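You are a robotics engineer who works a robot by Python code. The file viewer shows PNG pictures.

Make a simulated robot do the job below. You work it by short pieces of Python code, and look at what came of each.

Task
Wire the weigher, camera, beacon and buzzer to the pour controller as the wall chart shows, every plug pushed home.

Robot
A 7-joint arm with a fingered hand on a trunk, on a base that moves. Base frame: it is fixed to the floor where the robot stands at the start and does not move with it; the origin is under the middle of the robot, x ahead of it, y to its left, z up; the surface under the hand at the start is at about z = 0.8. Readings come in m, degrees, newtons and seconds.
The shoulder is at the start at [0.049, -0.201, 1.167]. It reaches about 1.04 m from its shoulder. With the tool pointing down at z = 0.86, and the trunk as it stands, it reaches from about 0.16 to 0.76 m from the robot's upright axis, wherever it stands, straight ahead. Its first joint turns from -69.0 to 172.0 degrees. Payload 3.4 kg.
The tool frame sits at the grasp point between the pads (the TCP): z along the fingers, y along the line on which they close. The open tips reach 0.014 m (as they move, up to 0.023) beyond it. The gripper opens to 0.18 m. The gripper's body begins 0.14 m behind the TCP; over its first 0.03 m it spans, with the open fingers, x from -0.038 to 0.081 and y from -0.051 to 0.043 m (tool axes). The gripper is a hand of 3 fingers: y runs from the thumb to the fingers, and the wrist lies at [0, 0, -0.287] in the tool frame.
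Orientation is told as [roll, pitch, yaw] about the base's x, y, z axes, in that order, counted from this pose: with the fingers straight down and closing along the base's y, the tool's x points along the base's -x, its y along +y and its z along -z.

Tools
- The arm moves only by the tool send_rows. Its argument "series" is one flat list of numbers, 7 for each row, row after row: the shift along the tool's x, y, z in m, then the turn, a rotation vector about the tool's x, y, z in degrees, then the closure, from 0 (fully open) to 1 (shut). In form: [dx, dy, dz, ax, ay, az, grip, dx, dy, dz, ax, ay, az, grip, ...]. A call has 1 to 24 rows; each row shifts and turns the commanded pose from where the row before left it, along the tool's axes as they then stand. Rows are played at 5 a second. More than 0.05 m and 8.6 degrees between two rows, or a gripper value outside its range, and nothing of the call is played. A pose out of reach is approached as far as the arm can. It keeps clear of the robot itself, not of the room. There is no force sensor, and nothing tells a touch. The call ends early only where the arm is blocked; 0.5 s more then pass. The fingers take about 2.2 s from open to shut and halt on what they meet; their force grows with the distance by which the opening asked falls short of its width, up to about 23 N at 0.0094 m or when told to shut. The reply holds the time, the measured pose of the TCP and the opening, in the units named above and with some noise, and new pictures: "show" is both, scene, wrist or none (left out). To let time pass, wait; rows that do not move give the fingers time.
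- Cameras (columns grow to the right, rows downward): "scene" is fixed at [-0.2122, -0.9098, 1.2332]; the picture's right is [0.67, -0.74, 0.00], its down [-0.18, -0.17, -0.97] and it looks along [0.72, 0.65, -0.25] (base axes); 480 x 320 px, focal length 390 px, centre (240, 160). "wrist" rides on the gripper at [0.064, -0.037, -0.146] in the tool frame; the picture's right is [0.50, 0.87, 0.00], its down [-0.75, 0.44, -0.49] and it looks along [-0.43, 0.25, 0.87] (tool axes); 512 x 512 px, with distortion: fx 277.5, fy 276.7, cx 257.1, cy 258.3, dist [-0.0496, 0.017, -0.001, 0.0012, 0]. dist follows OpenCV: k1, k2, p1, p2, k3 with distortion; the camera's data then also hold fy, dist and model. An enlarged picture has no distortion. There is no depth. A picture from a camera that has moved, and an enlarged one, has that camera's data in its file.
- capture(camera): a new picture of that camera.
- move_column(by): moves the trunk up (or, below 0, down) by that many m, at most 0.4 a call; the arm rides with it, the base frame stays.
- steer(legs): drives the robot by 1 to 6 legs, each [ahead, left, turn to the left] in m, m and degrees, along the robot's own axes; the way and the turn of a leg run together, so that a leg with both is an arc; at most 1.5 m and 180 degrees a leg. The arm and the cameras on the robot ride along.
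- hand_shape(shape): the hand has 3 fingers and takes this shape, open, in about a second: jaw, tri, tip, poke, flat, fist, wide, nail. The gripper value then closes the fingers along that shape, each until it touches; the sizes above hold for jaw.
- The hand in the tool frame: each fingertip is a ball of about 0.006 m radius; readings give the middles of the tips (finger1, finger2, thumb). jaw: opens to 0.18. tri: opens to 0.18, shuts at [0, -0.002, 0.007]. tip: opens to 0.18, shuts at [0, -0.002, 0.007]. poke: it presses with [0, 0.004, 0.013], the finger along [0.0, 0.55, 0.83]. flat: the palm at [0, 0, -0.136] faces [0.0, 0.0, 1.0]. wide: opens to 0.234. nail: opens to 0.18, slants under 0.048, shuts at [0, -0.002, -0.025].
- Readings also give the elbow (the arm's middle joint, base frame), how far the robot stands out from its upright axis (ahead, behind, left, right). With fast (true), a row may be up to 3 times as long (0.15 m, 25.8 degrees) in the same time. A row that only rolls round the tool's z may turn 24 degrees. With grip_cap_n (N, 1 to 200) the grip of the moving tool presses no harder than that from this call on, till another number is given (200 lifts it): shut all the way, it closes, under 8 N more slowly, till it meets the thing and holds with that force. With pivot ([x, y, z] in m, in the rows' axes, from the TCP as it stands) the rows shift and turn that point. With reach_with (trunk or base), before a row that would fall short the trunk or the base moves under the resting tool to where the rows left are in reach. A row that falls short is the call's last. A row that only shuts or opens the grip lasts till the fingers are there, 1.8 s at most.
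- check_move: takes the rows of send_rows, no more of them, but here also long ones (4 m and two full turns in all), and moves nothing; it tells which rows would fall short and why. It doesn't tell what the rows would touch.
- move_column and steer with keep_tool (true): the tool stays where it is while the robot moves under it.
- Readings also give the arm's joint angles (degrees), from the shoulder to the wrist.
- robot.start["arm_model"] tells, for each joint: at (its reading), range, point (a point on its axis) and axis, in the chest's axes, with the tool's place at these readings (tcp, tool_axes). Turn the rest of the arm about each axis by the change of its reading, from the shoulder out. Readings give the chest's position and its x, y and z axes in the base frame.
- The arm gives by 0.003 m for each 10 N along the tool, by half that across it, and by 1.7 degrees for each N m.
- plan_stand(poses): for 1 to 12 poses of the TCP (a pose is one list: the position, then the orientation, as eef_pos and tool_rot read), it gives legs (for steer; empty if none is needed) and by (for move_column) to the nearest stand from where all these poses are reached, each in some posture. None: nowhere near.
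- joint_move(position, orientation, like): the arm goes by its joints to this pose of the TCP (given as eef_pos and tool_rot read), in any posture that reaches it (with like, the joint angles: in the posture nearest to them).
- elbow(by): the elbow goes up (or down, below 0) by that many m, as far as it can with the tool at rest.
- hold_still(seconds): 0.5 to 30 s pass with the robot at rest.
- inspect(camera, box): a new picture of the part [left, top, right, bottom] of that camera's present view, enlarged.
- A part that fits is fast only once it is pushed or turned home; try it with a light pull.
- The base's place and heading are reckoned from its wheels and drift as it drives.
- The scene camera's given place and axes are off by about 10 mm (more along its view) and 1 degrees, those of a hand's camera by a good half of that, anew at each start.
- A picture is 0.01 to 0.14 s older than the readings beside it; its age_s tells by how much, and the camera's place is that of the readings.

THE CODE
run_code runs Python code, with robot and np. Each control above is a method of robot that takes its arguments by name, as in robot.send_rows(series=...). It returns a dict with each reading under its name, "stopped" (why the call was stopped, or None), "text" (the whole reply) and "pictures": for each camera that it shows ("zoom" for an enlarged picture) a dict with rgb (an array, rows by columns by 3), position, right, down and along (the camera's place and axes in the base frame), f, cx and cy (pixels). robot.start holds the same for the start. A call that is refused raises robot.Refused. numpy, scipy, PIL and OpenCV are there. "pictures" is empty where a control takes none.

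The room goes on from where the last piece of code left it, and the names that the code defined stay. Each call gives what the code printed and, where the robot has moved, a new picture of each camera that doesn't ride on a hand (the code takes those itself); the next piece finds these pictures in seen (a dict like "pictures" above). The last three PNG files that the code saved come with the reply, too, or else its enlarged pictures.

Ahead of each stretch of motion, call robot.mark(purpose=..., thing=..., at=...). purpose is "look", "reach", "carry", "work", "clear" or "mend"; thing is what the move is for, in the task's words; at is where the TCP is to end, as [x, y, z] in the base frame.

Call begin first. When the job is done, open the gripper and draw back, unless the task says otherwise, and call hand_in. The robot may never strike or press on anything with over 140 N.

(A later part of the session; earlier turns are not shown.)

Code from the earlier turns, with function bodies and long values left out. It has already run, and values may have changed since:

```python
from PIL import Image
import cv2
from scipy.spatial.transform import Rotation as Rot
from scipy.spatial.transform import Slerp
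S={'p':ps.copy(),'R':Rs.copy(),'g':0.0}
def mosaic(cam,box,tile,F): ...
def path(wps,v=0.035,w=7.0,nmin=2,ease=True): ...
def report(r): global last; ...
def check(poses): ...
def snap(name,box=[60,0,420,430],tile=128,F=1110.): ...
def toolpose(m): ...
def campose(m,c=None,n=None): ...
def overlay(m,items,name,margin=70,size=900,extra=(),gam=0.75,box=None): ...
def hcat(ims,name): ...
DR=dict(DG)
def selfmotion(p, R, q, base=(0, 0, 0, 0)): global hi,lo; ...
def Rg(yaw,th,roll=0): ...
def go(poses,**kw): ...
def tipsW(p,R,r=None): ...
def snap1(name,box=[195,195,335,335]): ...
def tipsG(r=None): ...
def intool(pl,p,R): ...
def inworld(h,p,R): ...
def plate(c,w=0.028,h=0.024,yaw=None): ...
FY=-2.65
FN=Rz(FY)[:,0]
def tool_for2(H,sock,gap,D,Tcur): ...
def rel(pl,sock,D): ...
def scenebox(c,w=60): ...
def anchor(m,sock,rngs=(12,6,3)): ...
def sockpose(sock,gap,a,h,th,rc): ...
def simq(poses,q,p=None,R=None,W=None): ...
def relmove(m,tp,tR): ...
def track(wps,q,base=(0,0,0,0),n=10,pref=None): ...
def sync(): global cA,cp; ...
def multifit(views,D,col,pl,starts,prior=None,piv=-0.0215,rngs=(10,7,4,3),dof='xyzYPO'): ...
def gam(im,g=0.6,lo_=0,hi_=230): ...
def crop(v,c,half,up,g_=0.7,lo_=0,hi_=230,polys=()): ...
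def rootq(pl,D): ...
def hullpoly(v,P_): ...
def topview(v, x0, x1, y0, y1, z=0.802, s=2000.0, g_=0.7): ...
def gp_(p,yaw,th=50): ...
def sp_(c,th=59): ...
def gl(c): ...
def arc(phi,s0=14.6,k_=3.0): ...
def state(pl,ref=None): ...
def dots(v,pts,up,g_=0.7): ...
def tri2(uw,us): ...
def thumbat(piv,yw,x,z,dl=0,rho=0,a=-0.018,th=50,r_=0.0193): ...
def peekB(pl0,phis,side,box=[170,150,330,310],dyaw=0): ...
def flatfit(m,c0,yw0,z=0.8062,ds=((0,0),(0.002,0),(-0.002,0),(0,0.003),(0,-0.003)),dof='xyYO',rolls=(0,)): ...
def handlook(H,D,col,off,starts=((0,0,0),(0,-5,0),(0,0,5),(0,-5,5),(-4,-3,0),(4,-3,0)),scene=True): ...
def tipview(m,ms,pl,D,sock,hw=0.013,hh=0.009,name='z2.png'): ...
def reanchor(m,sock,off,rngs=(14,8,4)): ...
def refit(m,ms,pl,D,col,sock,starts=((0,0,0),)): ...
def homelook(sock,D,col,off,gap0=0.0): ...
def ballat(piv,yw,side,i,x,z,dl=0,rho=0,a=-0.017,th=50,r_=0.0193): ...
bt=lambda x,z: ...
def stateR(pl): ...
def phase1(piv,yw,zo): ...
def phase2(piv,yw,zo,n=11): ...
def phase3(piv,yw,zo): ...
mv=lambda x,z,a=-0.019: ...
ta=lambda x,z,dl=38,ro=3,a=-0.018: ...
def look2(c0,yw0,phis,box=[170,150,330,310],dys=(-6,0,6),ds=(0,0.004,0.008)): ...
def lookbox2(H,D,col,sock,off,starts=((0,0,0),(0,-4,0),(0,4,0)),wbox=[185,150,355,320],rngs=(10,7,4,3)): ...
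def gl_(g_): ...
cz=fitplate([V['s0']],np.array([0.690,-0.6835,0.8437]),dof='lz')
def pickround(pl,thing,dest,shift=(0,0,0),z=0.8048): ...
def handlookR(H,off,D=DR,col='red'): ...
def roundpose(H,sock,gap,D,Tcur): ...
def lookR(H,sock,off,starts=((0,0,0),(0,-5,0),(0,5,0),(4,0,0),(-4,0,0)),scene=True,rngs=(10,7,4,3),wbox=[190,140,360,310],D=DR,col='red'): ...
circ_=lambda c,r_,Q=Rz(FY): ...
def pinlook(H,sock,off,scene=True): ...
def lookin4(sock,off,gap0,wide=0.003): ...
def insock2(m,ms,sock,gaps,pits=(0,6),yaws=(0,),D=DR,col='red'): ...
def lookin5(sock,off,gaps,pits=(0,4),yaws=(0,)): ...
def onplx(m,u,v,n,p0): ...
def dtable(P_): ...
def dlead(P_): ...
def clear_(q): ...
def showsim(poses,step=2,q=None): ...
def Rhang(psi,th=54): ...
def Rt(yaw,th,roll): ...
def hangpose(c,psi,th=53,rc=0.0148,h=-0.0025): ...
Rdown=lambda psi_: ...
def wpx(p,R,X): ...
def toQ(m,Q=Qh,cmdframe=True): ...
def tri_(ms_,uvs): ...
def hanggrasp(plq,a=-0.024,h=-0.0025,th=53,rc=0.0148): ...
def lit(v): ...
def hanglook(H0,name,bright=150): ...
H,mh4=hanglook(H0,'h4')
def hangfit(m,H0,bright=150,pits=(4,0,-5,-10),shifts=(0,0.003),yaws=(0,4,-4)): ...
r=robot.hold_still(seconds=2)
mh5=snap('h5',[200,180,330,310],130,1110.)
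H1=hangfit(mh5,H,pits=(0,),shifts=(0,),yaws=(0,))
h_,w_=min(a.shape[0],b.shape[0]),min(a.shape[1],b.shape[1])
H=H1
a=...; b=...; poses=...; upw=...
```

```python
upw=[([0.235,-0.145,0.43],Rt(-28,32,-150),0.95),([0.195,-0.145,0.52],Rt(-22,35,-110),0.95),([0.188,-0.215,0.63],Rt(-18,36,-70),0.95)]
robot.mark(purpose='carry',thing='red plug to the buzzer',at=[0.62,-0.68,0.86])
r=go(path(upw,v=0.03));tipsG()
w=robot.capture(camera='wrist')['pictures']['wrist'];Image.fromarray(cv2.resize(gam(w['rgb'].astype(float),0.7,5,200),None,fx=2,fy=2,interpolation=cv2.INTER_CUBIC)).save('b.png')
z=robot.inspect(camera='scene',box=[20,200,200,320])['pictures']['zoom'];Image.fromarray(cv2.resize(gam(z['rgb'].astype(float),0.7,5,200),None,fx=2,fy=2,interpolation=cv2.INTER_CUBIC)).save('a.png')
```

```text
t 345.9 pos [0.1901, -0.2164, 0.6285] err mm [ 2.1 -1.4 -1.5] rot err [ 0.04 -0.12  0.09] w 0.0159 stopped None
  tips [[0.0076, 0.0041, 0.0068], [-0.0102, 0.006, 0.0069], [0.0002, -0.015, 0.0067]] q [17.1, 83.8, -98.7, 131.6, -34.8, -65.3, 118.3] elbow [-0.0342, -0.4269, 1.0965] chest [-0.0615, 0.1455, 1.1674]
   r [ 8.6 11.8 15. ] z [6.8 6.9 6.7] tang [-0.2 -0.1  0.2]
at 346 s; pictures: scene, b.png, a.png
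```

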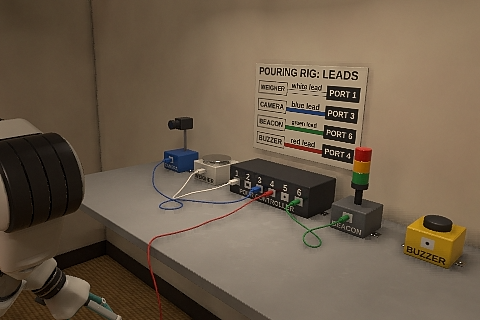

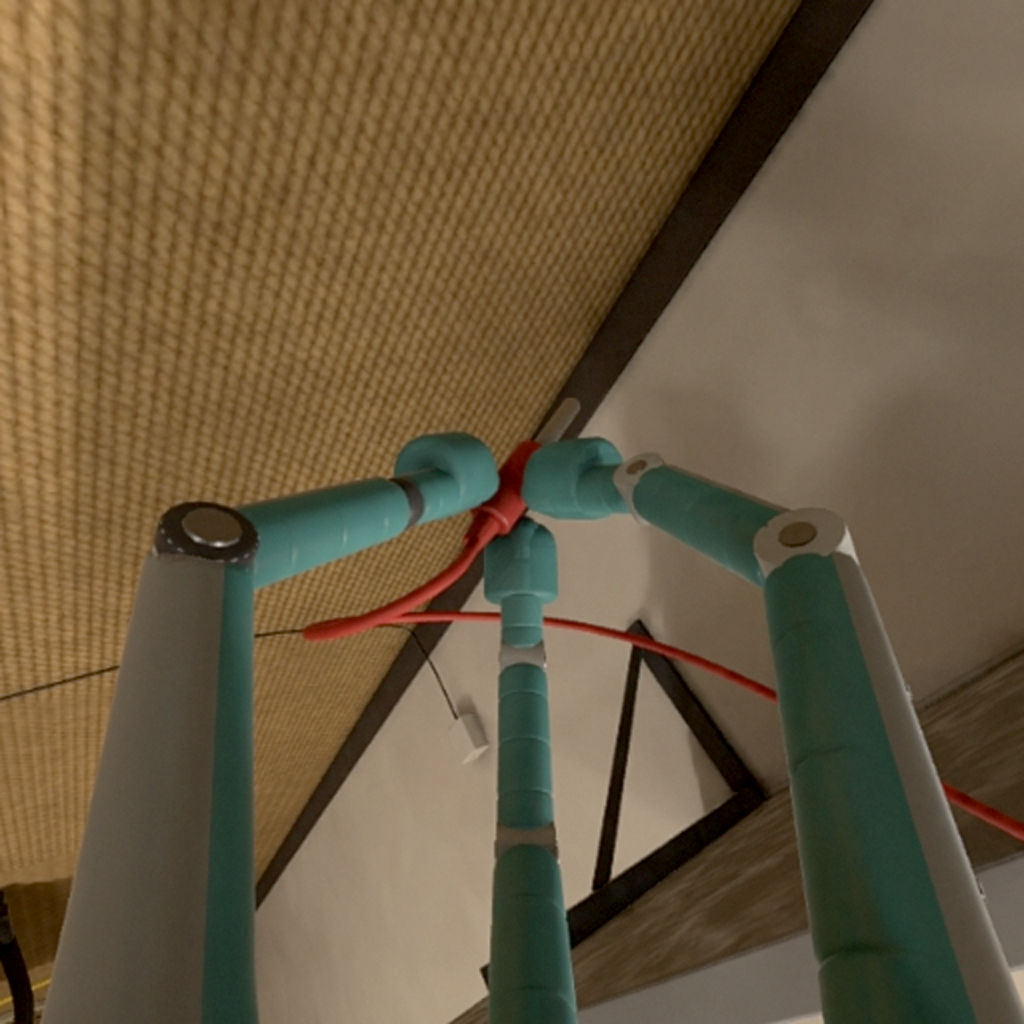

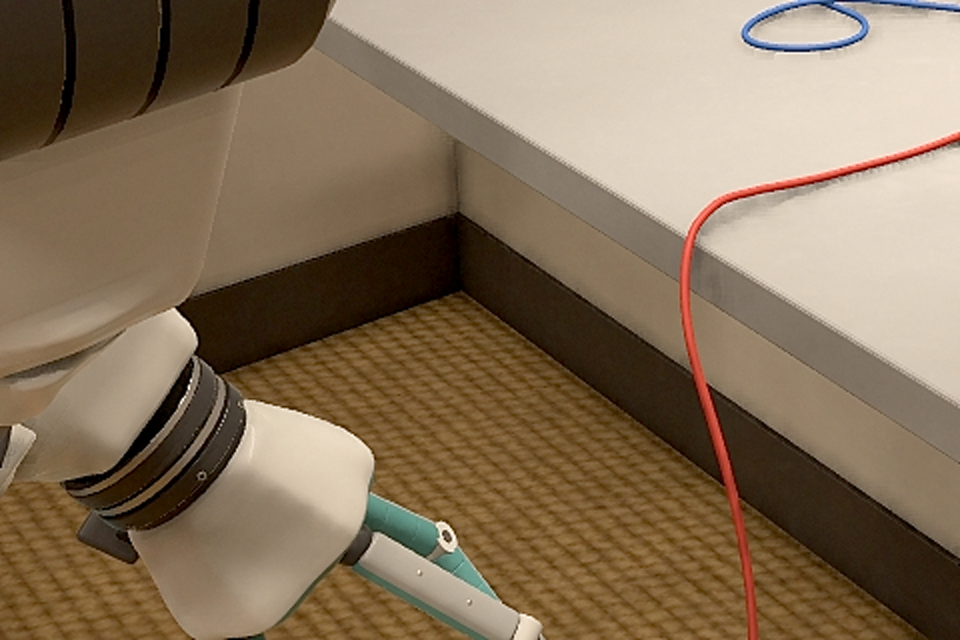

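```python
K_=np.array([[277.5,0,257.1],[0,276.7,258.3],[0,0,1]]);dist_=np.array([-0.0496,0.017,-0.001,0.0012,0])
def wfloor(w,u,v,z=0):
    x,y=cv2.undistortPoints(np.array([[[u,v]]],float),K_,dist_)[0,0];d=np.array(w['right'])*x+np.array(w['down'])*y+np.array(w['along']);o=np.array(w['position']);return o+d*(z-o[2])/d[2]
for u,v in((410,628),(256,635),(118,667),(0,698)): print(np.round(wfloor(w,u/2,v/2),2))
upw=[([0.198,-0.325,0.77],Rt(-15,36,-58),0.95),([0.237,-0.36,0.885],Rt(-10,38,-45),0.95),([0.40,-0.37,0.915],Rt(-8,46,-20),0.95)]
poses=path(upw,v=0.03);q1=showsim(poses,3);print(len(poses))
r=go(poses);tipsG()
w=robot.capture(camera='wrist')['pictures']['wrist'];Image.fromarray(cv2.resize(w['rgb'],None,fx=2,fy=2,interpolation=cv2.INTER_CUBIC)).save('b.png')
z=robot.inspect(camera='scene',box=[100,140,370,320])['pictures']['zoom'];Image.fromarray(cv2.resize(gam(z['rgb'].astype(float),0.7,5,200),None,fx=2,fy=2,interpolation=cv2.INTER_CUBIC)).save('a.png')
```

```text
[ 0.81 -1.4   0.  ]
[ 0.38 -1.3   0.  ]
[ 0.12 -1.34  0.  ]
[-0.07 -1.38  0.  ]
0 [ 0.188 -0.223  0.637] [ 17.  86. -98. 132. -35. -64. 119.] el [-0.04 -0.43  1.11] tab fing 0.114 lead fing 0.066 sv 0.100
3 [ 0.191 -0.279  0.696] [ 19. 102. -97. 136. -37. -51. 129.] el [-0.06 -0.43  1.21] tab fing 0.078 lead fing 0.070 sv 0.081
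6 [ 0.198 -0.324  0.768] [ 24. 118. -95. 137. -41. -35. 140.] el [-0.09 -0.4   1.31] tab fing 0.064 lead fing 0.098 sv 0.065
9 [ 0.22  -0.353  0.859] [ 33. 133. -90. 137. -39. -14. 149.] el [-0.15 -0.35  1.38] tab fing 0.072 lead fing 0.159 sv 0.066
12 [ 0.268 -0.365  0.899] [ 35. 134. -83. 135. -31.  -8. 154.] el [-0.16 -0.35  1.38] tab fing 0.075 lead fing 0.176 sv 0.074
15 [ 0.361 -0.37   0.914] [ 26. 126. -67. 130. -17. -13. 161.] el [-0.1  -0.38  1.36] tab fing 0.080 lead fing 0.160 sv 0.074
17 [ 0.4   -0.37   0.915] [ 20. 123. -60. 127. -12. -16. 163.] el [-0.07 -0.39  1.35] tab fing 0.082 lead fing 0.167 sv 0.073
18
t 351.2 pos [0.4017, -0.3719, 0.9129] err mm [ 1.7 -1.9 -2.1] rot err [ 0.03 -0.22  0.06] w 0.0159 stopped None
  tips [[0.0076, 0.0041, 0.0068], [-0.0102, 0.006, 0.0069], [0.0002, -0.015, 0.0067]] q [26.4, 120.5, -63.4, 129.8, -1.1, -18.0, 149.7] elbow [-0.0896, -0.3934, 1.3298] chest [-0.0609, 0.1453, 1.1674]
   r [ 8.6 11.8 15. ] z [6.8 6.9 6.7] tang [-0.2 -0.1  0.2]
at 351 s; pictures: scene, b.png, a.png
```

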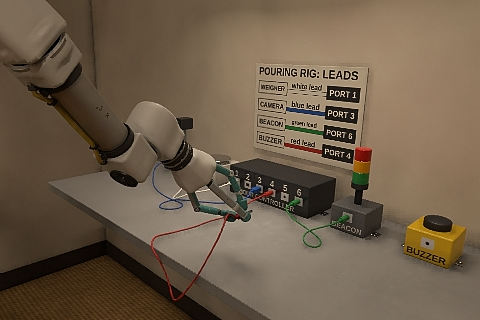

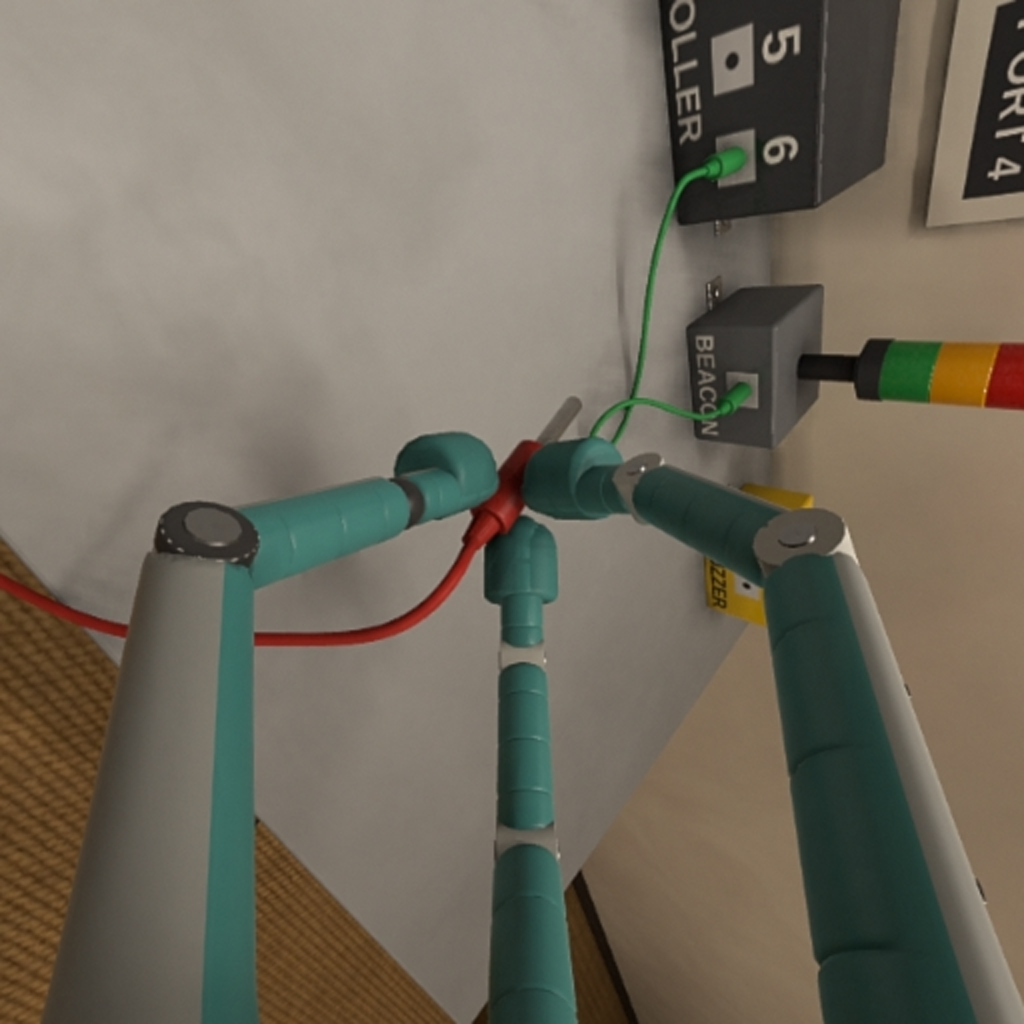

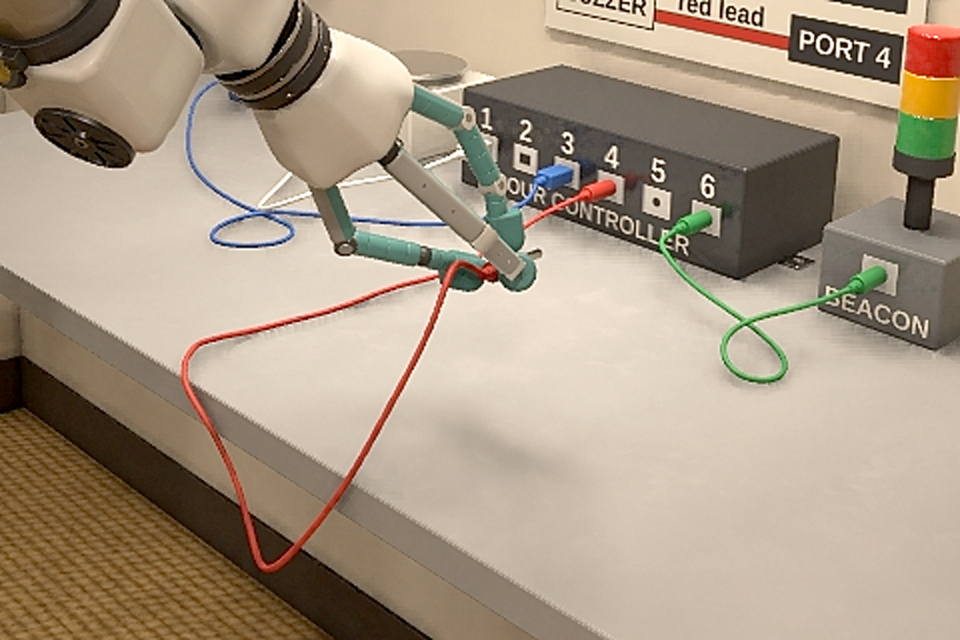

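```python
robot.mark(purpose='carry',thing='red plug to the buzzer',at=[0.62,-0.68,0.86])
b0=np.array(last['robot x, y, heading'])
r=robot.steer(legs=[[-0.013,-0.30,0]]);report(r);b1=np.array(r['robot x, y, heading']);print(b0,b1,r['text'].split('\n')[0])
S['p']=S['p']+np.r_[(b1-b0)[:2],0];sync();tipsG()
w=robot.capture(camera='wrist')['pictures']['wrist'];Image.fromarray(cv2.resize(w['rgb'],None,fx=2,fy=2,interpolation=cv2.INTER_CUBIC)).save('b.png')
z=robot.inspect(camera='scene',box=[150,100,480,320])['pictures']['zoom'];Image.fromarray(cv2.resize(gam(z['rgb'].astype(float),0.7,5,200),None,fx=2,fy=2,interpolation=cv2.INTER_CUBIC)).save('a.png')
```

```text
t 353.9 pos [0.3872, -0.6686, 0.9138] err mm [ -12.8 -298.6   -1.2] rot err [ 0.03 -0.22 -0.04] w 0.0142 stopped None
  tips [[0.0076, 0.0041, 0.0068], [-0.0087, 0.0061, 0.006], [0.0002, -0.015, 0.0067]] q [26.6, 120.6, -63.5, 129.8, -1.2, -17.9, 149.7] elbow [-0.1056, -0.6907, 1.3328] chest [-0.0733, -0.1502, 1.1676]
[-0.0923  0.1535 -0.1   ] [-0.101  -0.1458 -0.1   ] clock: 353.9
sync [ 0.3874 -0.6691  0.9122] shift mm [-3.9  0.2 -2.8] deg [ 0.06 -0.2   0.01]
   r [ 8.6 10.6 15. ] z [6.8 6.  6.7] tang [-0.2 -0.9  0.2]
at 354 s; pictures: scene, b.png, a.png
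```

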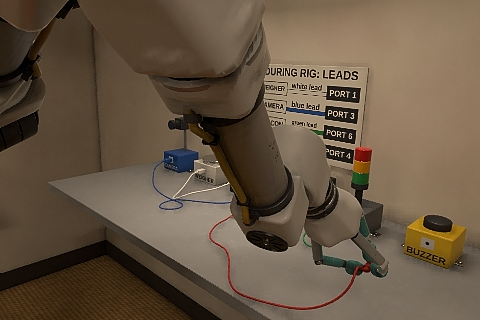

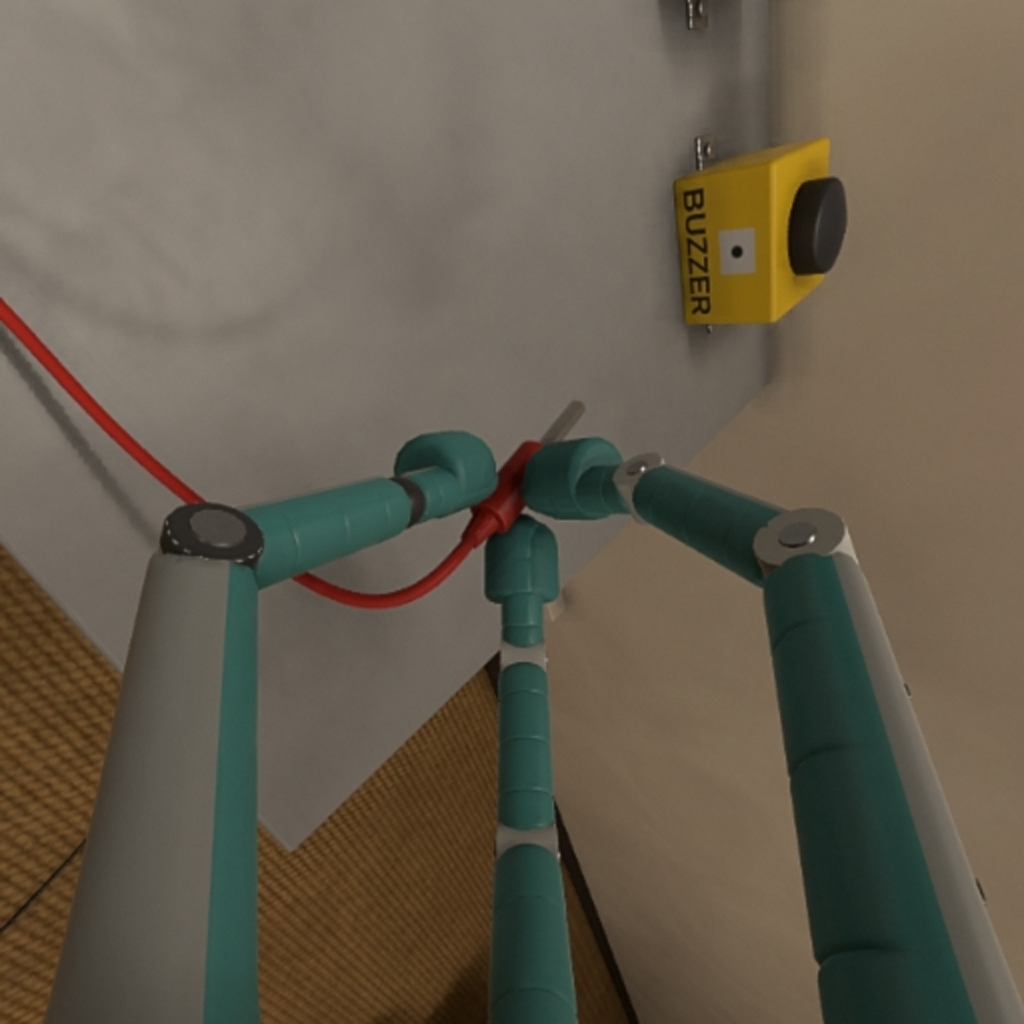

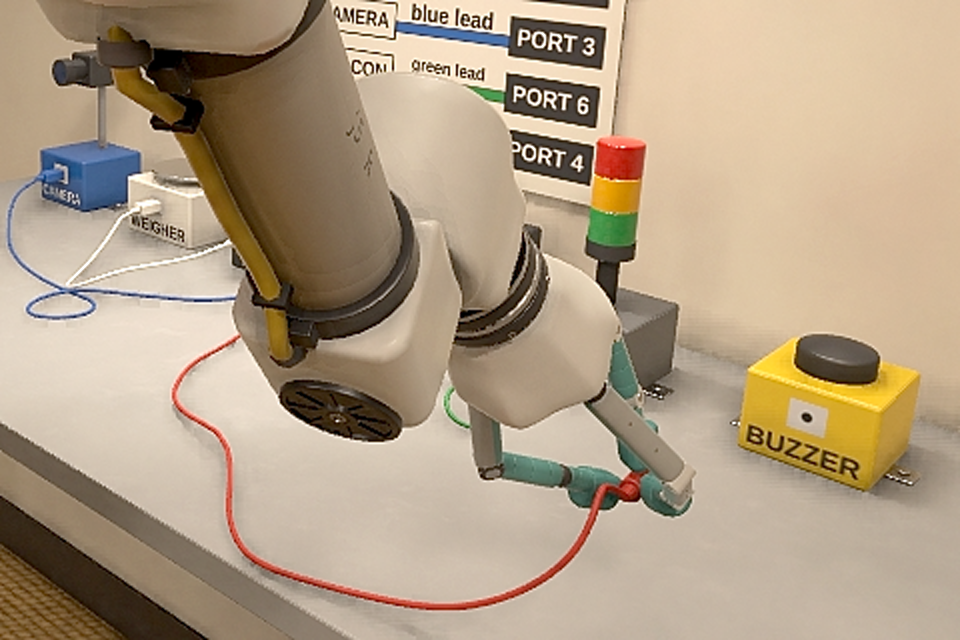

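```python
mzs=mosaic('scene',scenebox(cz),60,2340.)
mzw=snap1('zw',[325,85,415,175])
print('tool-cmd',np.round((toolpose(mzw)[0]-S['p'])*1000,1))
hcat([crop(mzs,cz,90,4,0.7,10,220,[(plate(cz),(255,0,0)),(circ_(cz,0.0035),(255,0,0))])[0],crop(mzw,cz,90,4,0.7,10,220,[(plate(cz),(255,0,0)),(circ_(cz,0.0035),(255,0,0))])[0]],'z2.png')
```

```text
tool-cmd [1.6 0.8 1.3]
at 354 s; pictures: z2.png
```

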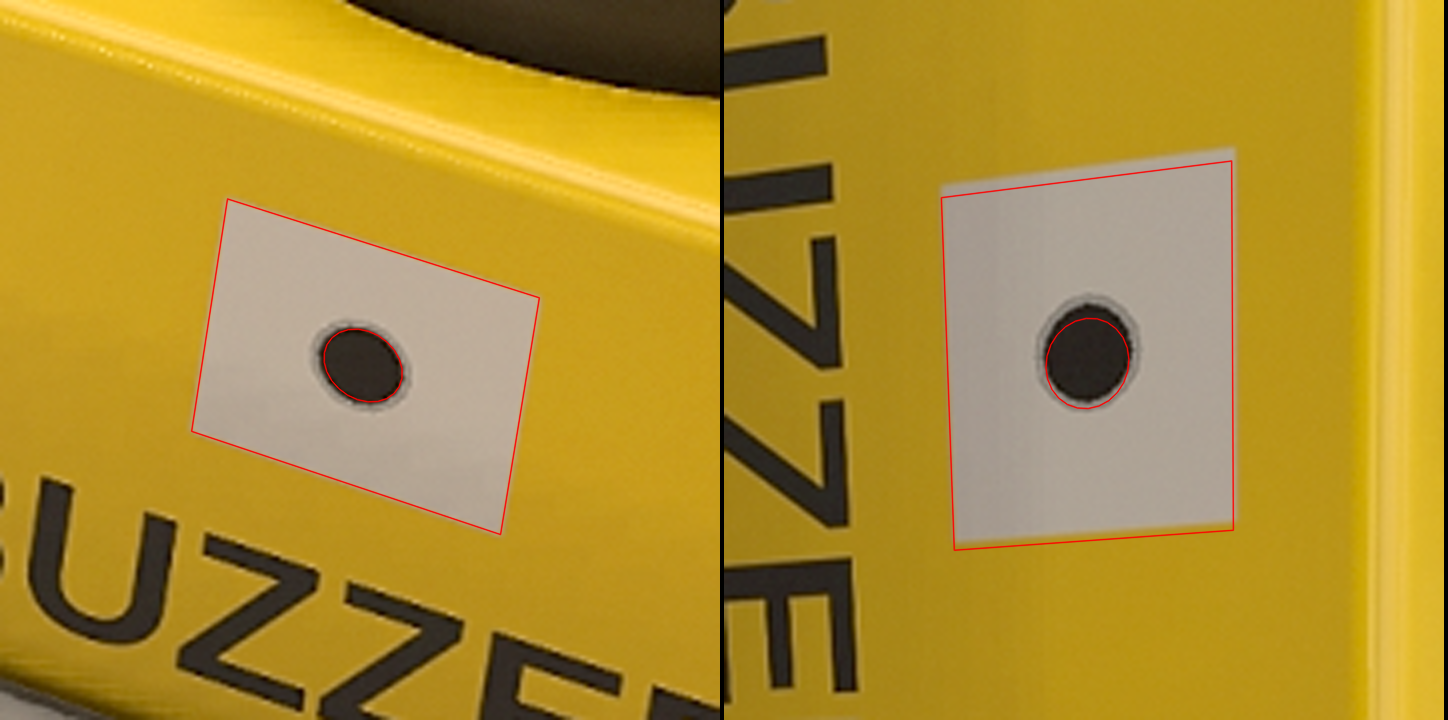

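```python
anchor(mzw,cz,(10,6,3));offz=toolpose(mzw)[0]-S['p'];print('offz',np.round(offz*1000,1))
mh6=snap('h6',[200,175,330,305],130,1110.)
H2=hangfit(mh6,H,bright=220,pits=(3,-3),shifts=(0,),yaws=(0,-4))
print(np.round(H2[0]*1000,1),np.round(H2[1][:,0],3),np.round(H[0]*1000,1),np.round(H[1][:,0],3))
tp,tR=tool_for2(H2,cz,0.016,DR,Rg(FY,53));print(tp,np.round(tR[:,2],3),np.round(Rot.from_matrix(Rg(FY,53).T@tR).as_rotvec(degrees=True),1))
Rm_=Slerp([0,1],Rot.from_matrix([S['R'],tR]))(0.7).as_matrix()
poses=path([(tp-offz-FN*0.07+[0,0,0.02],Rm_,0.95),(tp-offz,tR,0.95)],v=0.025);q1=showsim(poses,2);print(check(poses))
```

```text
anchor shift mm [ 3.45 -1.75 -1.75] edges [30 23 29 24] med 0.06
offz [ 5.1 -1.  -0.5]
  n 129 [ 1.2 -0.9 -0.4] [-1.4  2.4  0. ]
  n 129 [ 1.2 -0.9 -0.4] [-1.4  2.4  0. ]
  n 128 [ 1.2 -0.9 -0.4] [-1.4  2.4 -0. ]
  n 128 [ 1.3 -0.9 -0.4] [-1.4  2.4 -0.1]
  balls [[-16.0, -1.8, 12.7], [-25.4, -11.3, 3.2], [-25.8, 11.5, 0.5]]
[ 9.2  2.3 27.1] [0.576 0.287 0.765] [ 9.3  1.3 25.9] [0.559 0.249 0.791]
[ 0.6188 -0.6814  0.8538] [ 0.763 -0.067 -0.643] [-0.1 -3.5  1.3]
0 [ 0.395 -0.67   0.911] [ 25. 120. -61. 129.   0. -18. 150.] el [-0.1  -0.7   1.33] tab fing 0.082 lead cam 0.431 sv 0.069
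2 [ 0.433 -0.672  0.902] [ 18. 115. -53. 125.   5. -19. 149.] el [-0.07 -0.71  1.31] tab fing 0.074 lead cam 0.434 sv 0.065
4 [ 0.478 -0.674  0.891] [  7. 110. -40. 119.  12. -21. 146.] el [-0.04 -0.72  1.28] tab fing 0.064 lead cam 0.441 sv 0.061
6 [ 0.524 -0.676  0.88 ] [ -9. 105. -20. 114.  20. -22. 141.] el [-0.01 -0.73  1.24] tab fing 0.053 lead cam 0.453 sv 0.059
8 [ 0.569 -0.678  0.867] [-34. 105.   4. 106.  20. -21. 145.] el [ 0.03 -0.72  1.22] tab fing 0.042 lead fore 0.461 sv 0.066
10 [ 0.606 -0.68   0.857] [-49. 109.  17.  98.  17. -17. 153.] el [ 0.07 -0.71  1.22] tab fing 0.032 lead fore 0.463 sv 0.063
11 [ 0.614 -0.68   0.854] [-52. 110.  19.  96.  17. -16. 155.] el [ 0.08 -0.71  1.21] tab fing 0.030 lead fore 0.463 sv 0.062
every row is in reach
at 354 s; pictures: scene, z1.png
```

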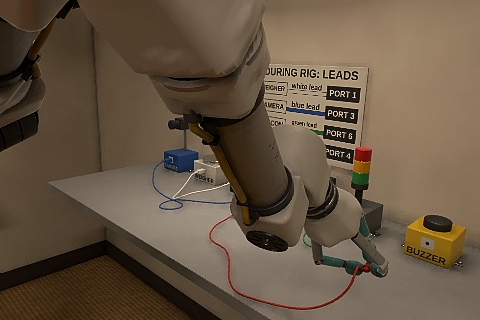

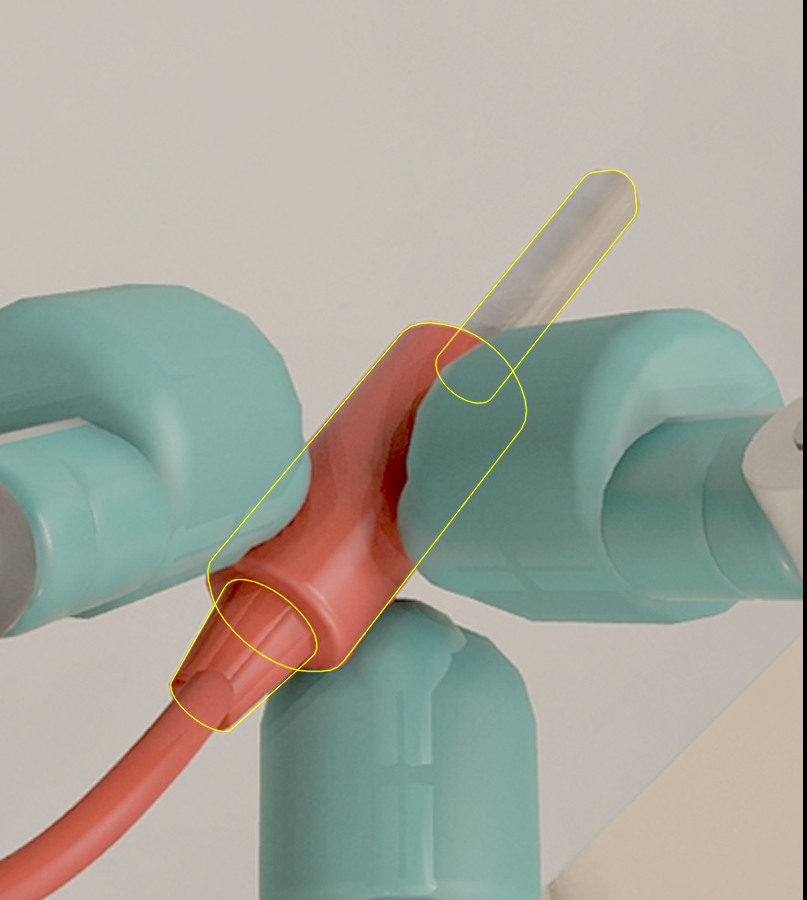

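```python
H=H2
ext=poses+[(tp-offz+FN*d,tR,0.95) for d in(0.02,0.04,0.055)]
print(check(ext));q1=showsim(ext[-4:],1,q=simq(poses[:-1],last['joint angles'])[-1][0]) if False else None
o=simq(ext,last['joint angles'])
for q_,_ in o[-4:]: print(np.round(q_),round(clear_(q_)[2],3))
for row in selfmotion(tp+FN*0.04,tR,o[-2][0])[::2]: print(row)
```

```text
every row is in reach
[-52. 110.  19.  96.  17. -16. 155.] 0.062
[-55. 113.  22.  93.  18. -15. 157.] 0.063
[-58. 116.  24.  89.  19. -13. 158.] 0.064
[-60. 118.  25.  85.  20. -11. 158.] 0.064
(array([-143.,  121.,  150.,   91.,   43.,  -49.,   87.]), array([ 0.08, -0.67,  1.  ]), np.float64(0.095))
(array([-132.,  113.,  130.,   91.,   45.,  -41.,   97.]), array([ 0.07, -0.69,  1.05]), np.float64(0.08))
(array([-118.,  109.,  109.,   91.,   45.,  -35.,  105.]), array([ 0.08, -0.7 ,  1.09]), np.float64(0.07))
(array([-102.,  108.,   87.,   91.,   43.,  -30.,  113.]), array([ 0.08, -0.71,  1.12]), np.float64(0.062))
(array([-87., 109.,  67.,  90.,  41., -25., 121.]), array([ 0.09, -0.71,  1.15]), np.float64(0.056))
(array([-73., 111.,  47.,  90.,  35., -20., 133.]), array([ 0.1 , -0.7 ,  1.17]), np.float64(0.052))
(array([-63., 115.,  31.,  88.,  25., -14., 149.]), array([ 0.11, -0.69,  1.2 ]), np.float64(0.057))
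(array([-58., 118.,  21.,  85.,  11.,  -9., 168.]), array([ 0.13, -0.69,  1.22]), np.float64(0.069))
(array([-56., 120.,  16.,  81.,  -7.,  -6., 189.]), array([ 0.13, -0.68,  1.23]), np.float64(0.073))
(array([-56., 122.,  15.,  78., -26.,  -2., 209.]), array([ 0.14, -0.67,  1.24]), np.float64(0.062))
(array([-56., 122.,  18.,  74., -45.,   1., 228.]), array([ 0.14, -0.67,  1.24]), np.float64(0.046))
(array([-59., 120.,  25.,  72., -65.,   6., 244.]), array([ 0.14, -0.68,  1.23]), np.float64(0.031))
(array([-65., 115.,  41.,  71., -82.,  13., 253.]), array([ 0.12, -0.69,  1.2 ]), np.float64(0.029))
(array([-78., 111.,  62.,  71., -92.,  20., 254.]), array([ 0.11, -0.7 ,  1.17]), np.float64(0.038))
at 354 s; pictures: scene
```

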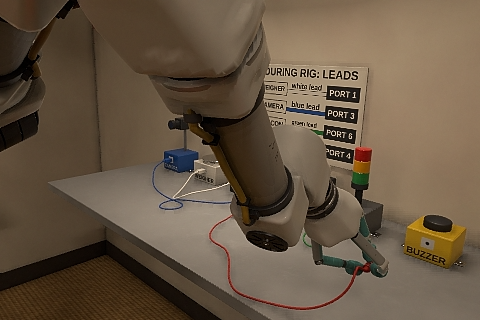

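```python
sm=selfmotion(S['p'],S['R'],last['joint angles'])
for q_,el,sv_ in sm:
    if 1.05<el[2]<1.34 and q_[6]<172:
        o=simq(ext,q_);print(q_,el,sv_,'->',np.round(o[-4][0]),np.round(o[-1][0]),np.round(o[-1][1][3],2),'minsv %.3f'%min(clear_(x[0])[2] for x in o))
```

```text
[ 123.  116. -126.  137.   45.  -54.   82.] [-0.18 -0.71  1.08] 0.085 -> [ 117.   75. -144.   98.   27.  -21.  139.] [ 113.   66. -143.   87.   32.  -16.  141.] [ 0.12 -0.69  1.19] minsv 0.052
[ 113.  114. -119.  137.   44.  -49.   86.] [-0.18 -0.71  1.11] 0.08 -> [ 109.   76. -132.   99.   33.  -24.  131.] [ 108.   67. -133.   88.   39.  -20.  130.] [ 0.11 -0.7   1.18] minsv 0.052
[ 102.  112. -112.  137.   42.  -45.   90.] [-0.18 -0.72  1.14] 0.075 -> [ 100.   77. -121.   99.   34.  -27.  128.] [ 100.   68. -122.   89.   40.  -24.  126.] [ 0.11 -0.7   1.16] minsv 0.055
[  92.  112. -105.  136.   40.  -42.   94.] [-0.17 -0.72  1.16] 0.07 -> [  92.   78. -112.   99.   37.  -27.  123.] [  93.   70. -112.   88.   44.  -25.  118.] [ 0.1  -0.7   1.14] minsv 0.054
[ 81. 111. -98. 136.  38. -38.  99.] [-0.17 -0.72  1.19] 0.066 -> [  83.   78. -102.   99.   34.  -29.  123.] [  85.   70. -103.   89.   42.  -28.  118.] [ 0.1  -0.7   1.13] minsv 0.059
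[ 71. 112. -91. 135.  35. -35. 103.] [-0.16 -0.72  1.21] 0.063 -> [ 74.  79. -92.  99.  37. -29. 118.] [ 77.  71. -92.  89.  45. -29. 111.] [ 0.09 -0.7   1.11] minsv 0.059
[ 62. 112. -84. 135.  31. -32. 109.] [-0.15 -0.72  1.23] 0.06 -> [ 65.  77. -79.  99.  39. -33. 114.] [ 69.  69. -79.  89.  46. -34. 107.] [ 0.09 -0.7   1.1 ] minsv 0.060
[ 52. 114. -78. 134.  26. -29. 115.] [-0.15 -0.72  1.25] 0.058 -> [ 55.  78. -67.  99.  41. -34. 110.] [ 60.  69. -68.  89.  47. -36. 102.] [ 0.08 -0.7   1.08] minsv 0.055
[ 44. 115. -73. 133.  21. -26. 123.] [-0.14 -0.71  1.27] 0.059 -> [ 45.  75. -55.  99.  41. -37. 107.] [ 53.  67. -56.  88.  46. -39.  97.] [ 0.08 -0.69  1.06] minsv 0.053
[ 37. 117. -69. 132.  14. -23. 131.] [-0.13 -0.71  1.29] 0.061 -> [ 34.  72. -39. 100.  42. -41. 100.] [ 44.  62. -41.  89.  45. -45.  91.] [ 0.08 -0.68  1.02] minsv 0.049
[ 31. 118. -66. 131.   7. -20. 140.] [-0.11 -0.7   1.31] 0.064 -> [ 28.  67. -29. 100.  40. -46.  97.] [ 39.  59. -34.  89.  42. -48.  89.] [ 0.08 -0.67  1.  ] minsv 0.041
[ 26. 120. -63. 129.  -1. -18. 149.] [-0.1  -0.7   1.33] 0.068 -> [-53. 110.  21.  95.  17. -16. 155.] [-61. 118.  26.  84.  20. -11. 158.] [ 0.13 -0.68  1.21] minsv 0.058
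at 354 s; pictures: none, as the robot has not moved
```

```python
robot.mark(purpose='carry',thing='red plug to the buzzer',at=(tp-offz).tolist())
r=robot.elbow(by=-0.06);report(r);sync()
poses=path([(tp-offz-FN*0.07+[0,0,0.02],Rm_,0.95),(tp-offz,tR,0.95)],v=0.025);q1=showsim(poses,4)
if q1[0]>0:
    r=go(poses);tipsG()
    H,pl,m,ms=lookR(H,cz,offz,starts=((0,0,0),(0,-4,0),(0,4,0)),scene=False)
```

```text
t 355.3 pos [0.3876, -0.6681, 0.9139] err mm [0.2 1.  1.7] rot err [-0.03 -0.02  0.04] w 0.0141 stopped None
  tips [[0.0064, 0.0038, 0.0061], [-0.0099, 0.006, 0.0055], [0.0002, -0.015, 0.0067]] q [45.8, 115.2, -74.1, 133.9, 21.9, -26.0, 121.3] elbow [-0.1376, -0.7017, 1.2789] chest [-0.0741, -0.1508, 1.1692]
sync [ 0.3876 -0.6697  0.9117] shift mm [ 0.2 -0.6 -0.5] deg [0.   0.   0.01]
0 [ 0.395 -0.67   0.91 ] [ 45. 114. -73. 133.  23. -27. 121.] el [-0.13 -0.72  1.27] tab fing 0.082 lead cam 0.433 sv 0.058
4 [ 0.479 -0.674  0.891] [ 42. 100. -64. 123.  31. -31. 118.] el [-0.07 -0.73  1.2 ] tab fing 0.065 lead cam 0.443 sv 0.055
8 [ 0.569 -0.678  0.867] [ 45.  84. -58. 109.  38. -36. 112.] el [-0.   -0.73  1.12] tab fing 0.043 lead fore 0.462 sv 0.066
11 [ 0.614 -0.68   0.854] [ 47.  76. -58. 100.  40. -37. 109.] el [ 0.03 -0.72  1.09] tab fing 0.031 lead fore 0.464 sv 0.071
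t 359.0 pos [0.6141, -0.6811, 0.8566] err mm [ 0.4 -0.7  2.3] rot err [-0.04 -0.06 -0.03] w 0.0137 stopped None
  tips [[0.0064, 0.0038, 0.0061], [-0.0098, 0.0062, 0.0063], [0.0002, -0.015, 0.0067]] q [47.1, 76.5, -57.7, 100.8, 39.4, -36.4, 109.8] elbow [0.0312, -0.7131, 1.094] chest [-0.0729, -0.1509, 1.1685]
   r [ 7.4 11.6 15. ] z [6.1 6.3 6.7] tang [ 0.1 -0.5  0.2]
anchor shift mm [-1.39  0.22 -0.55] edges [30 30 30 30] med 0.02
anchored-cmd [ 3.7  -0.73 -1.03]
predicted: tip in -17.4 left 0.1 up -0.5 | body gap 45.9 | dyaw -0.0 pitch 0.1 roll -0.1
  n 113 [ 0.6442 -0.6803  0.8417] [-0.9 -1.8 -0.1]
  n 113 [ 0.6442 -0.6804  0.8417] [-0.9 -1.8 -0.1]
  n 39 [ 0.6446 -0.6813  0.8432] [-2.6  4.  -0.1]
   fitted: tip in -17.5 left 1.5 up -2.5 | body gap 45.9 | dyaw 1.7 pitch -1.8 roll -0.1
  balls [[-17.7, -2.0, 12.8], [-26.2, -11.6, 2.6], [-25.4, 11.8, 0.8]]
at 359 s; pictures: scene, z1.png
```

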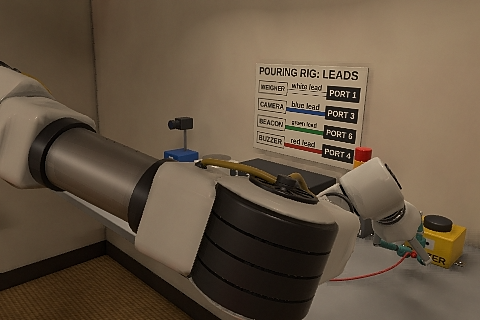

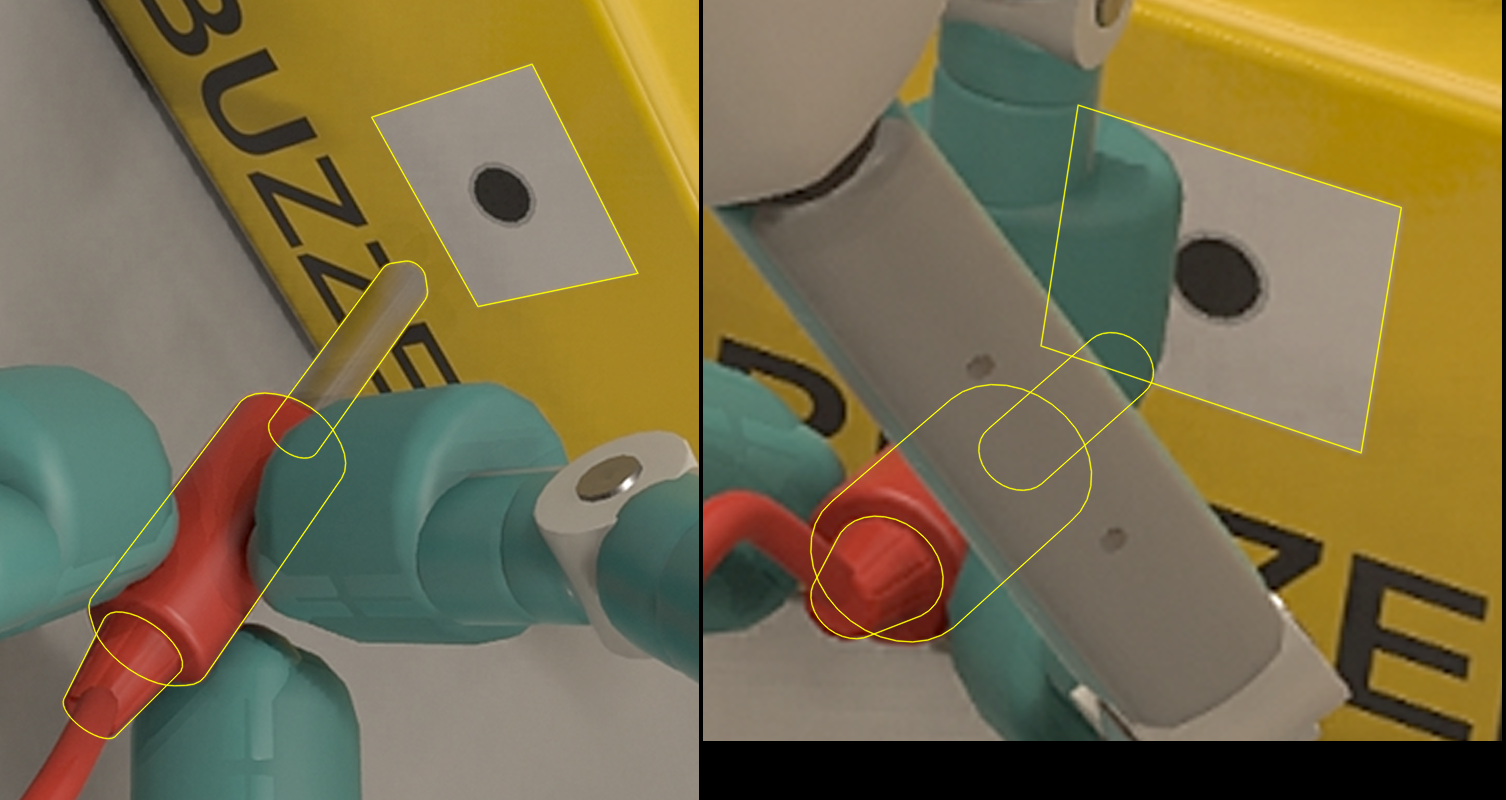

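```python
p,R=toolpose(m);tw=tipsW(p,R);midb=(tw[1]+tw[2])/2;pr=lambda P_,Q:np.repeat(((midb-P_)@Q)[1]/0.0012,12)
pl2=multifit([m,ms],DR,'red',pl,((0,0,0),(0,-2,0),(0,2,0),(2,0,0),(-2,0,0)),pr,rngs=(7,5,4,3),dof='xyzYP');rel(pl2,cz,DR);print('  balls',np.round((tw-pl2[0])@pl2[1]*1000,1).tolist())
hcat([overlay(m,[(DR,*pl2)],None,40,800,extra=[plate(cz)]),overlay(ms,[(DR,*pl2)],None,25,800,extra=[plate(cz)])],'z1.png')
```

```text
n 122 [ 0.6441 -0.6803  0.8417] [-0.9 -1.7 -0.1]
  n 121 [ 0.6441 -0.6803  0.8417] [-0.9 -1.7 -0.1]
  n 120 [ 0.6441 -0.6803  0.8417] [-0.9 -1.7 -0.1]
  n 120 [ 0.6442 -0.6803  0.8417] [-0.9 -1.7 -0.2]
tip in -17.5 left 1.5 up -2.5 | body gap 46.0 | dyaw 1.7 pitch -1.7 roll -0.1
  balls [[-17.7, -2.0, 12.8], [-26.2, -11.6, 2.6], [-25.4, 11.8, 0.8]]
at 359 s; pictures: z1.png
```

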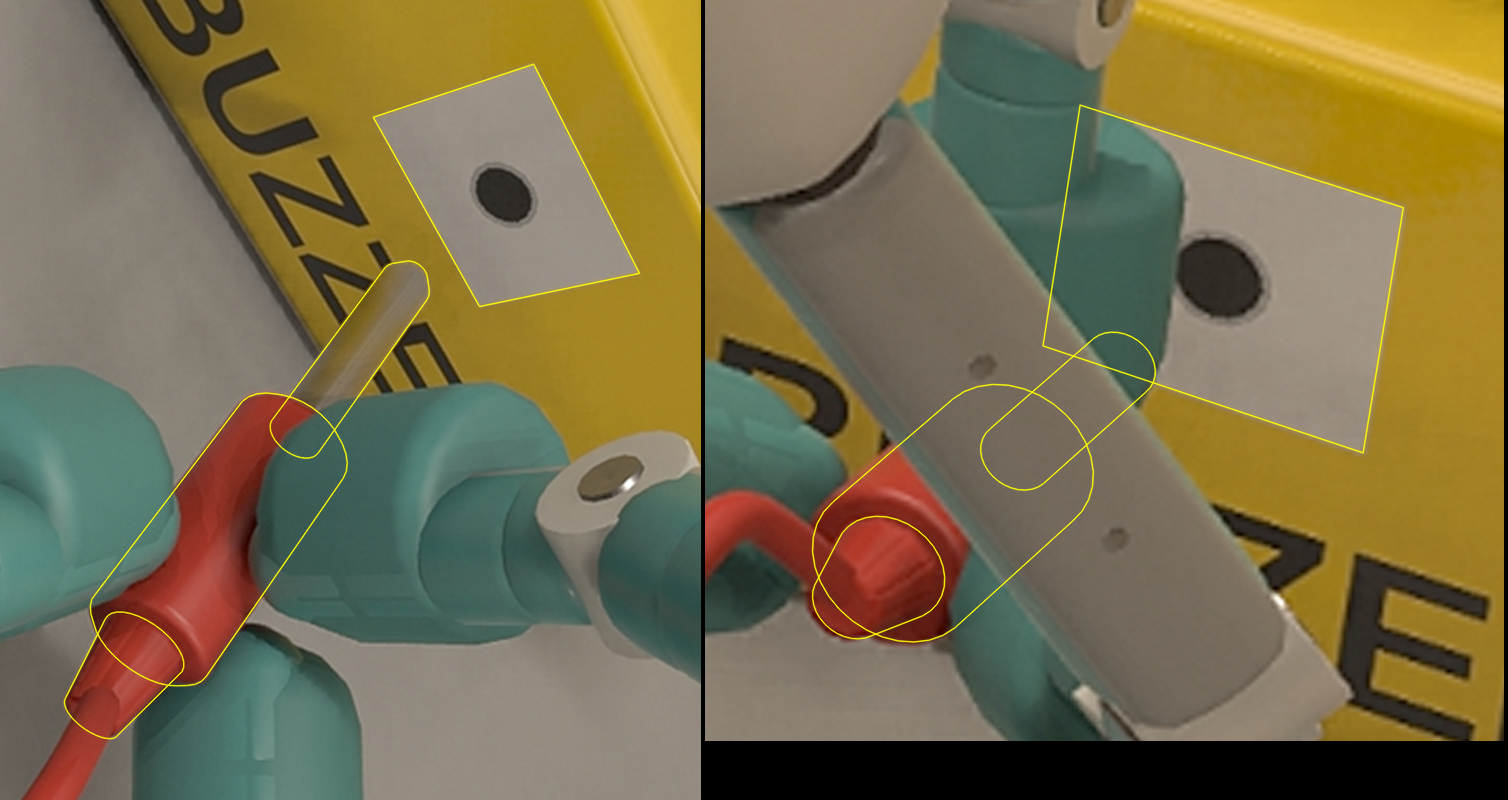

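```python
los=campose(m)[0]-pl2[0];los/=np.linalg.norm(los)
H=intool((pl2[0]+los*0.0006,pl2[1]),p,R)
tp,tR=tool_for2(H,cz,0.002,DR,R);cp_,cR_=relmove(m,tp,tR);print(np.round((cp_-S['p'])*1000,1))
robot.mark(purpose='carry',thing='red plug into the buzzer socket',at=(cp_+FN*0.012).tolist())
r=go(path([(cp_,cR_,0.95)],v=0.005));tipsG()
offz=np.array([0.0037,-0.0007,-0.001])
H,pl,m,ms=pinlook(H,cz,offz,scene=False)
```

```text
[15.4 -0.8  0.4]
t 361.0 pos [0.6296, -0.6816, 0.8571] err mm [ 0.5 -0.4  2.4] rot err [-0.1  -0.05 -0.03] w 0.0129 stopped None
  tips [[0.0064, 0.0038, 0.0061], [-0.0087, 0.0059, 0.0066], [0.0002, -0.015, 0.0067]] q [48.2, 74.5, -58.8, 98.7, 35.5, -36.3, 113.3] elbow [0.0422, -0.7069, 1.083] chest [-0.0728, -0.1508, 1.1682]
   r [ 7.4 10.5 15. ] z [6.1 6.6 6.7] tang [ 0.1 -0.8  0.2]
anchor shift mm [-1.3  -0.31 -0.01] edges [30 30 24 30] med 0.04
anchored-cmd [ 2.4  -1.01 -1.01]
predicted: tip in -3.3 left -0.3 up -0.1 | body gap 31.8 | dyaw -0.0 pitch -0.1 roll -0.1
  n 109 [ 0.6586 -0.6817  0.8428] [-2.5 -0.9 -0.1]
   fitted: tip in -3.0 left 0.0 up -1.0 | body gap 31.4 | dyaw 0.1 pitch -0.9 roll -0.1
  balls [[-17.9, -2.5, 12.6], [-25.4, -11.3, 2.7], [-25.4, 11.3, 0.5]]
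at 361 s; pictures: scene, z1.png
```

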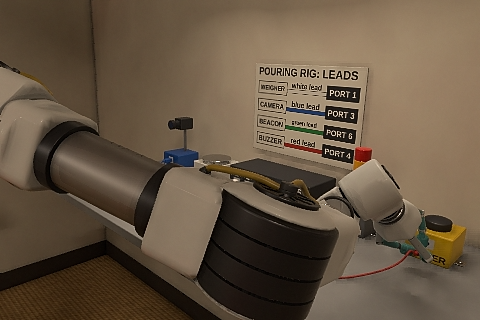

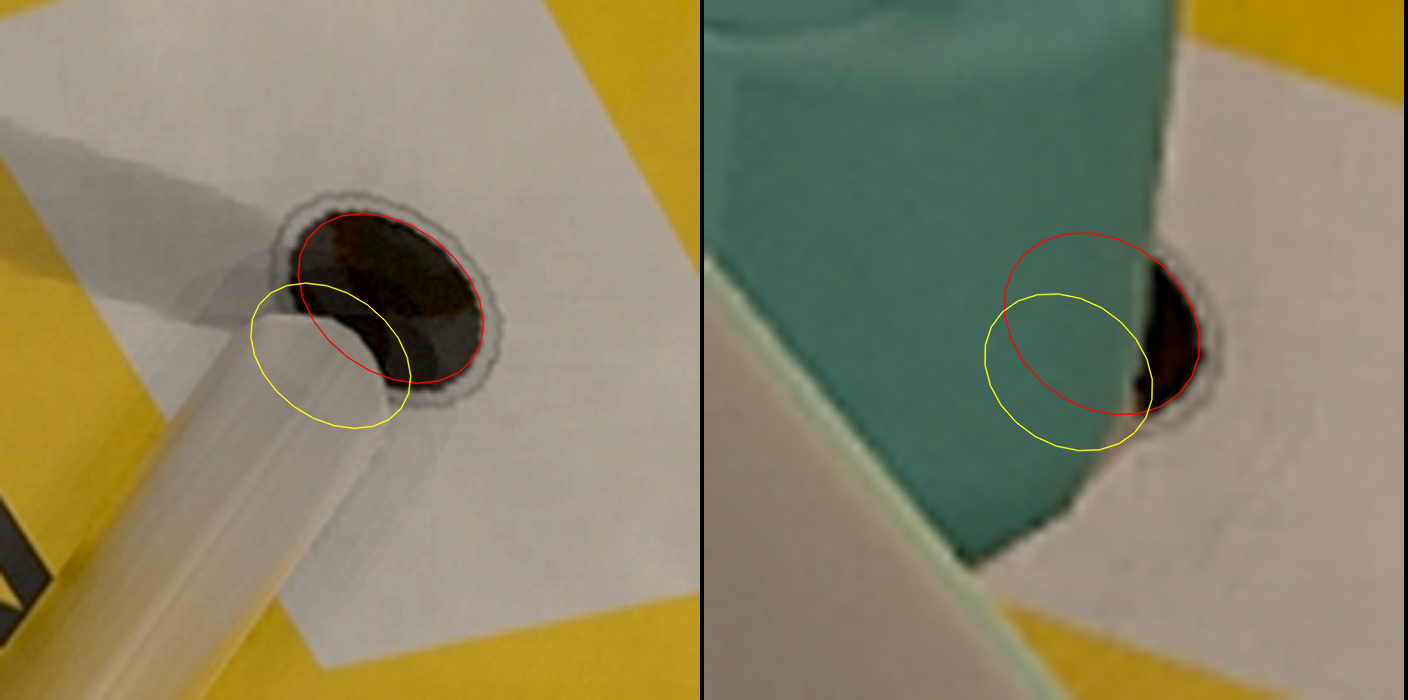

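```python
p0=S['p'].copy();R_=S['R'].copy();pa=p0+FN*0.003+[0,0,0.0006];p1=pa+FN*0.0105
r=go([(p0+FN*0.001+[0,0,0.0004],R_,0.95),(pa,R_,0.95),(pa+FN*0.002,R_,0.95),(pa+FN*0.005,R_,0.95),(pa+FN*0.008,R_,0.95),(p1,R_,0.95)]);tipsG()
H,pl,m,ms=pinlook(H,cz,np.array([0.0024,-0.001,-0.001]),scene=False)
hcat([overlay(m,[(DR,*pl)],None,40,800,extra=[plate(cz)]),overlay(ms,[(DR,*pl)],None,25,800,extra=[plate(cz)])],'z2.png')
```

```text
t 362.7 pos [0.6437, -0.6826, 0.8571] err mm [ 1.1 -0.8  1.8] rot err [0.01 0.16 0.18] w 0.0129 stopped None
  tips [[0.0064, 0.0038, 0.0061], [-0.0096, 0.005, 0.0067], [0.0002, -0.015, 0.0067]] q [49.9, 72.3, -58.8, 96.3, 37.4, -37.1, 110.5] elbow [0.0522, -0.7063, 1.0763] chest [-0.0729, -0.1508, 1.1682]
   r [ 7.4 10.8 15. ] z [6.1 6.7 6.7] tang [0.1 0.5 0.2]
anchor shift mm [-0.06 -0.18  0.35] edges [28  0 22 30] med 0.04
anchored-cmd [ 2.34 -1.18 -0.65]
predicted: tip in 10.5 left -0.1 up -0.0 | body gap 18.0 | dyaw 0.1 pitch -0.9 roll -0.1
  n 98 [ 0.6718 -0.6823  0.8438] [-1.3  1.1 -0.1]
   fitted: tip in 10.3 left 0.7 up 1.0 | body gap 18.2 | dyaw 1.4 pitch 1.1 roll -0.1
  balls [[-17.3, -2.3, 13.2], [-26.1, -10.6, 2.6], [-24.9, 11.6, 1.4]]
at 363 s; pictures: scene, z1.png, z2.png
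```

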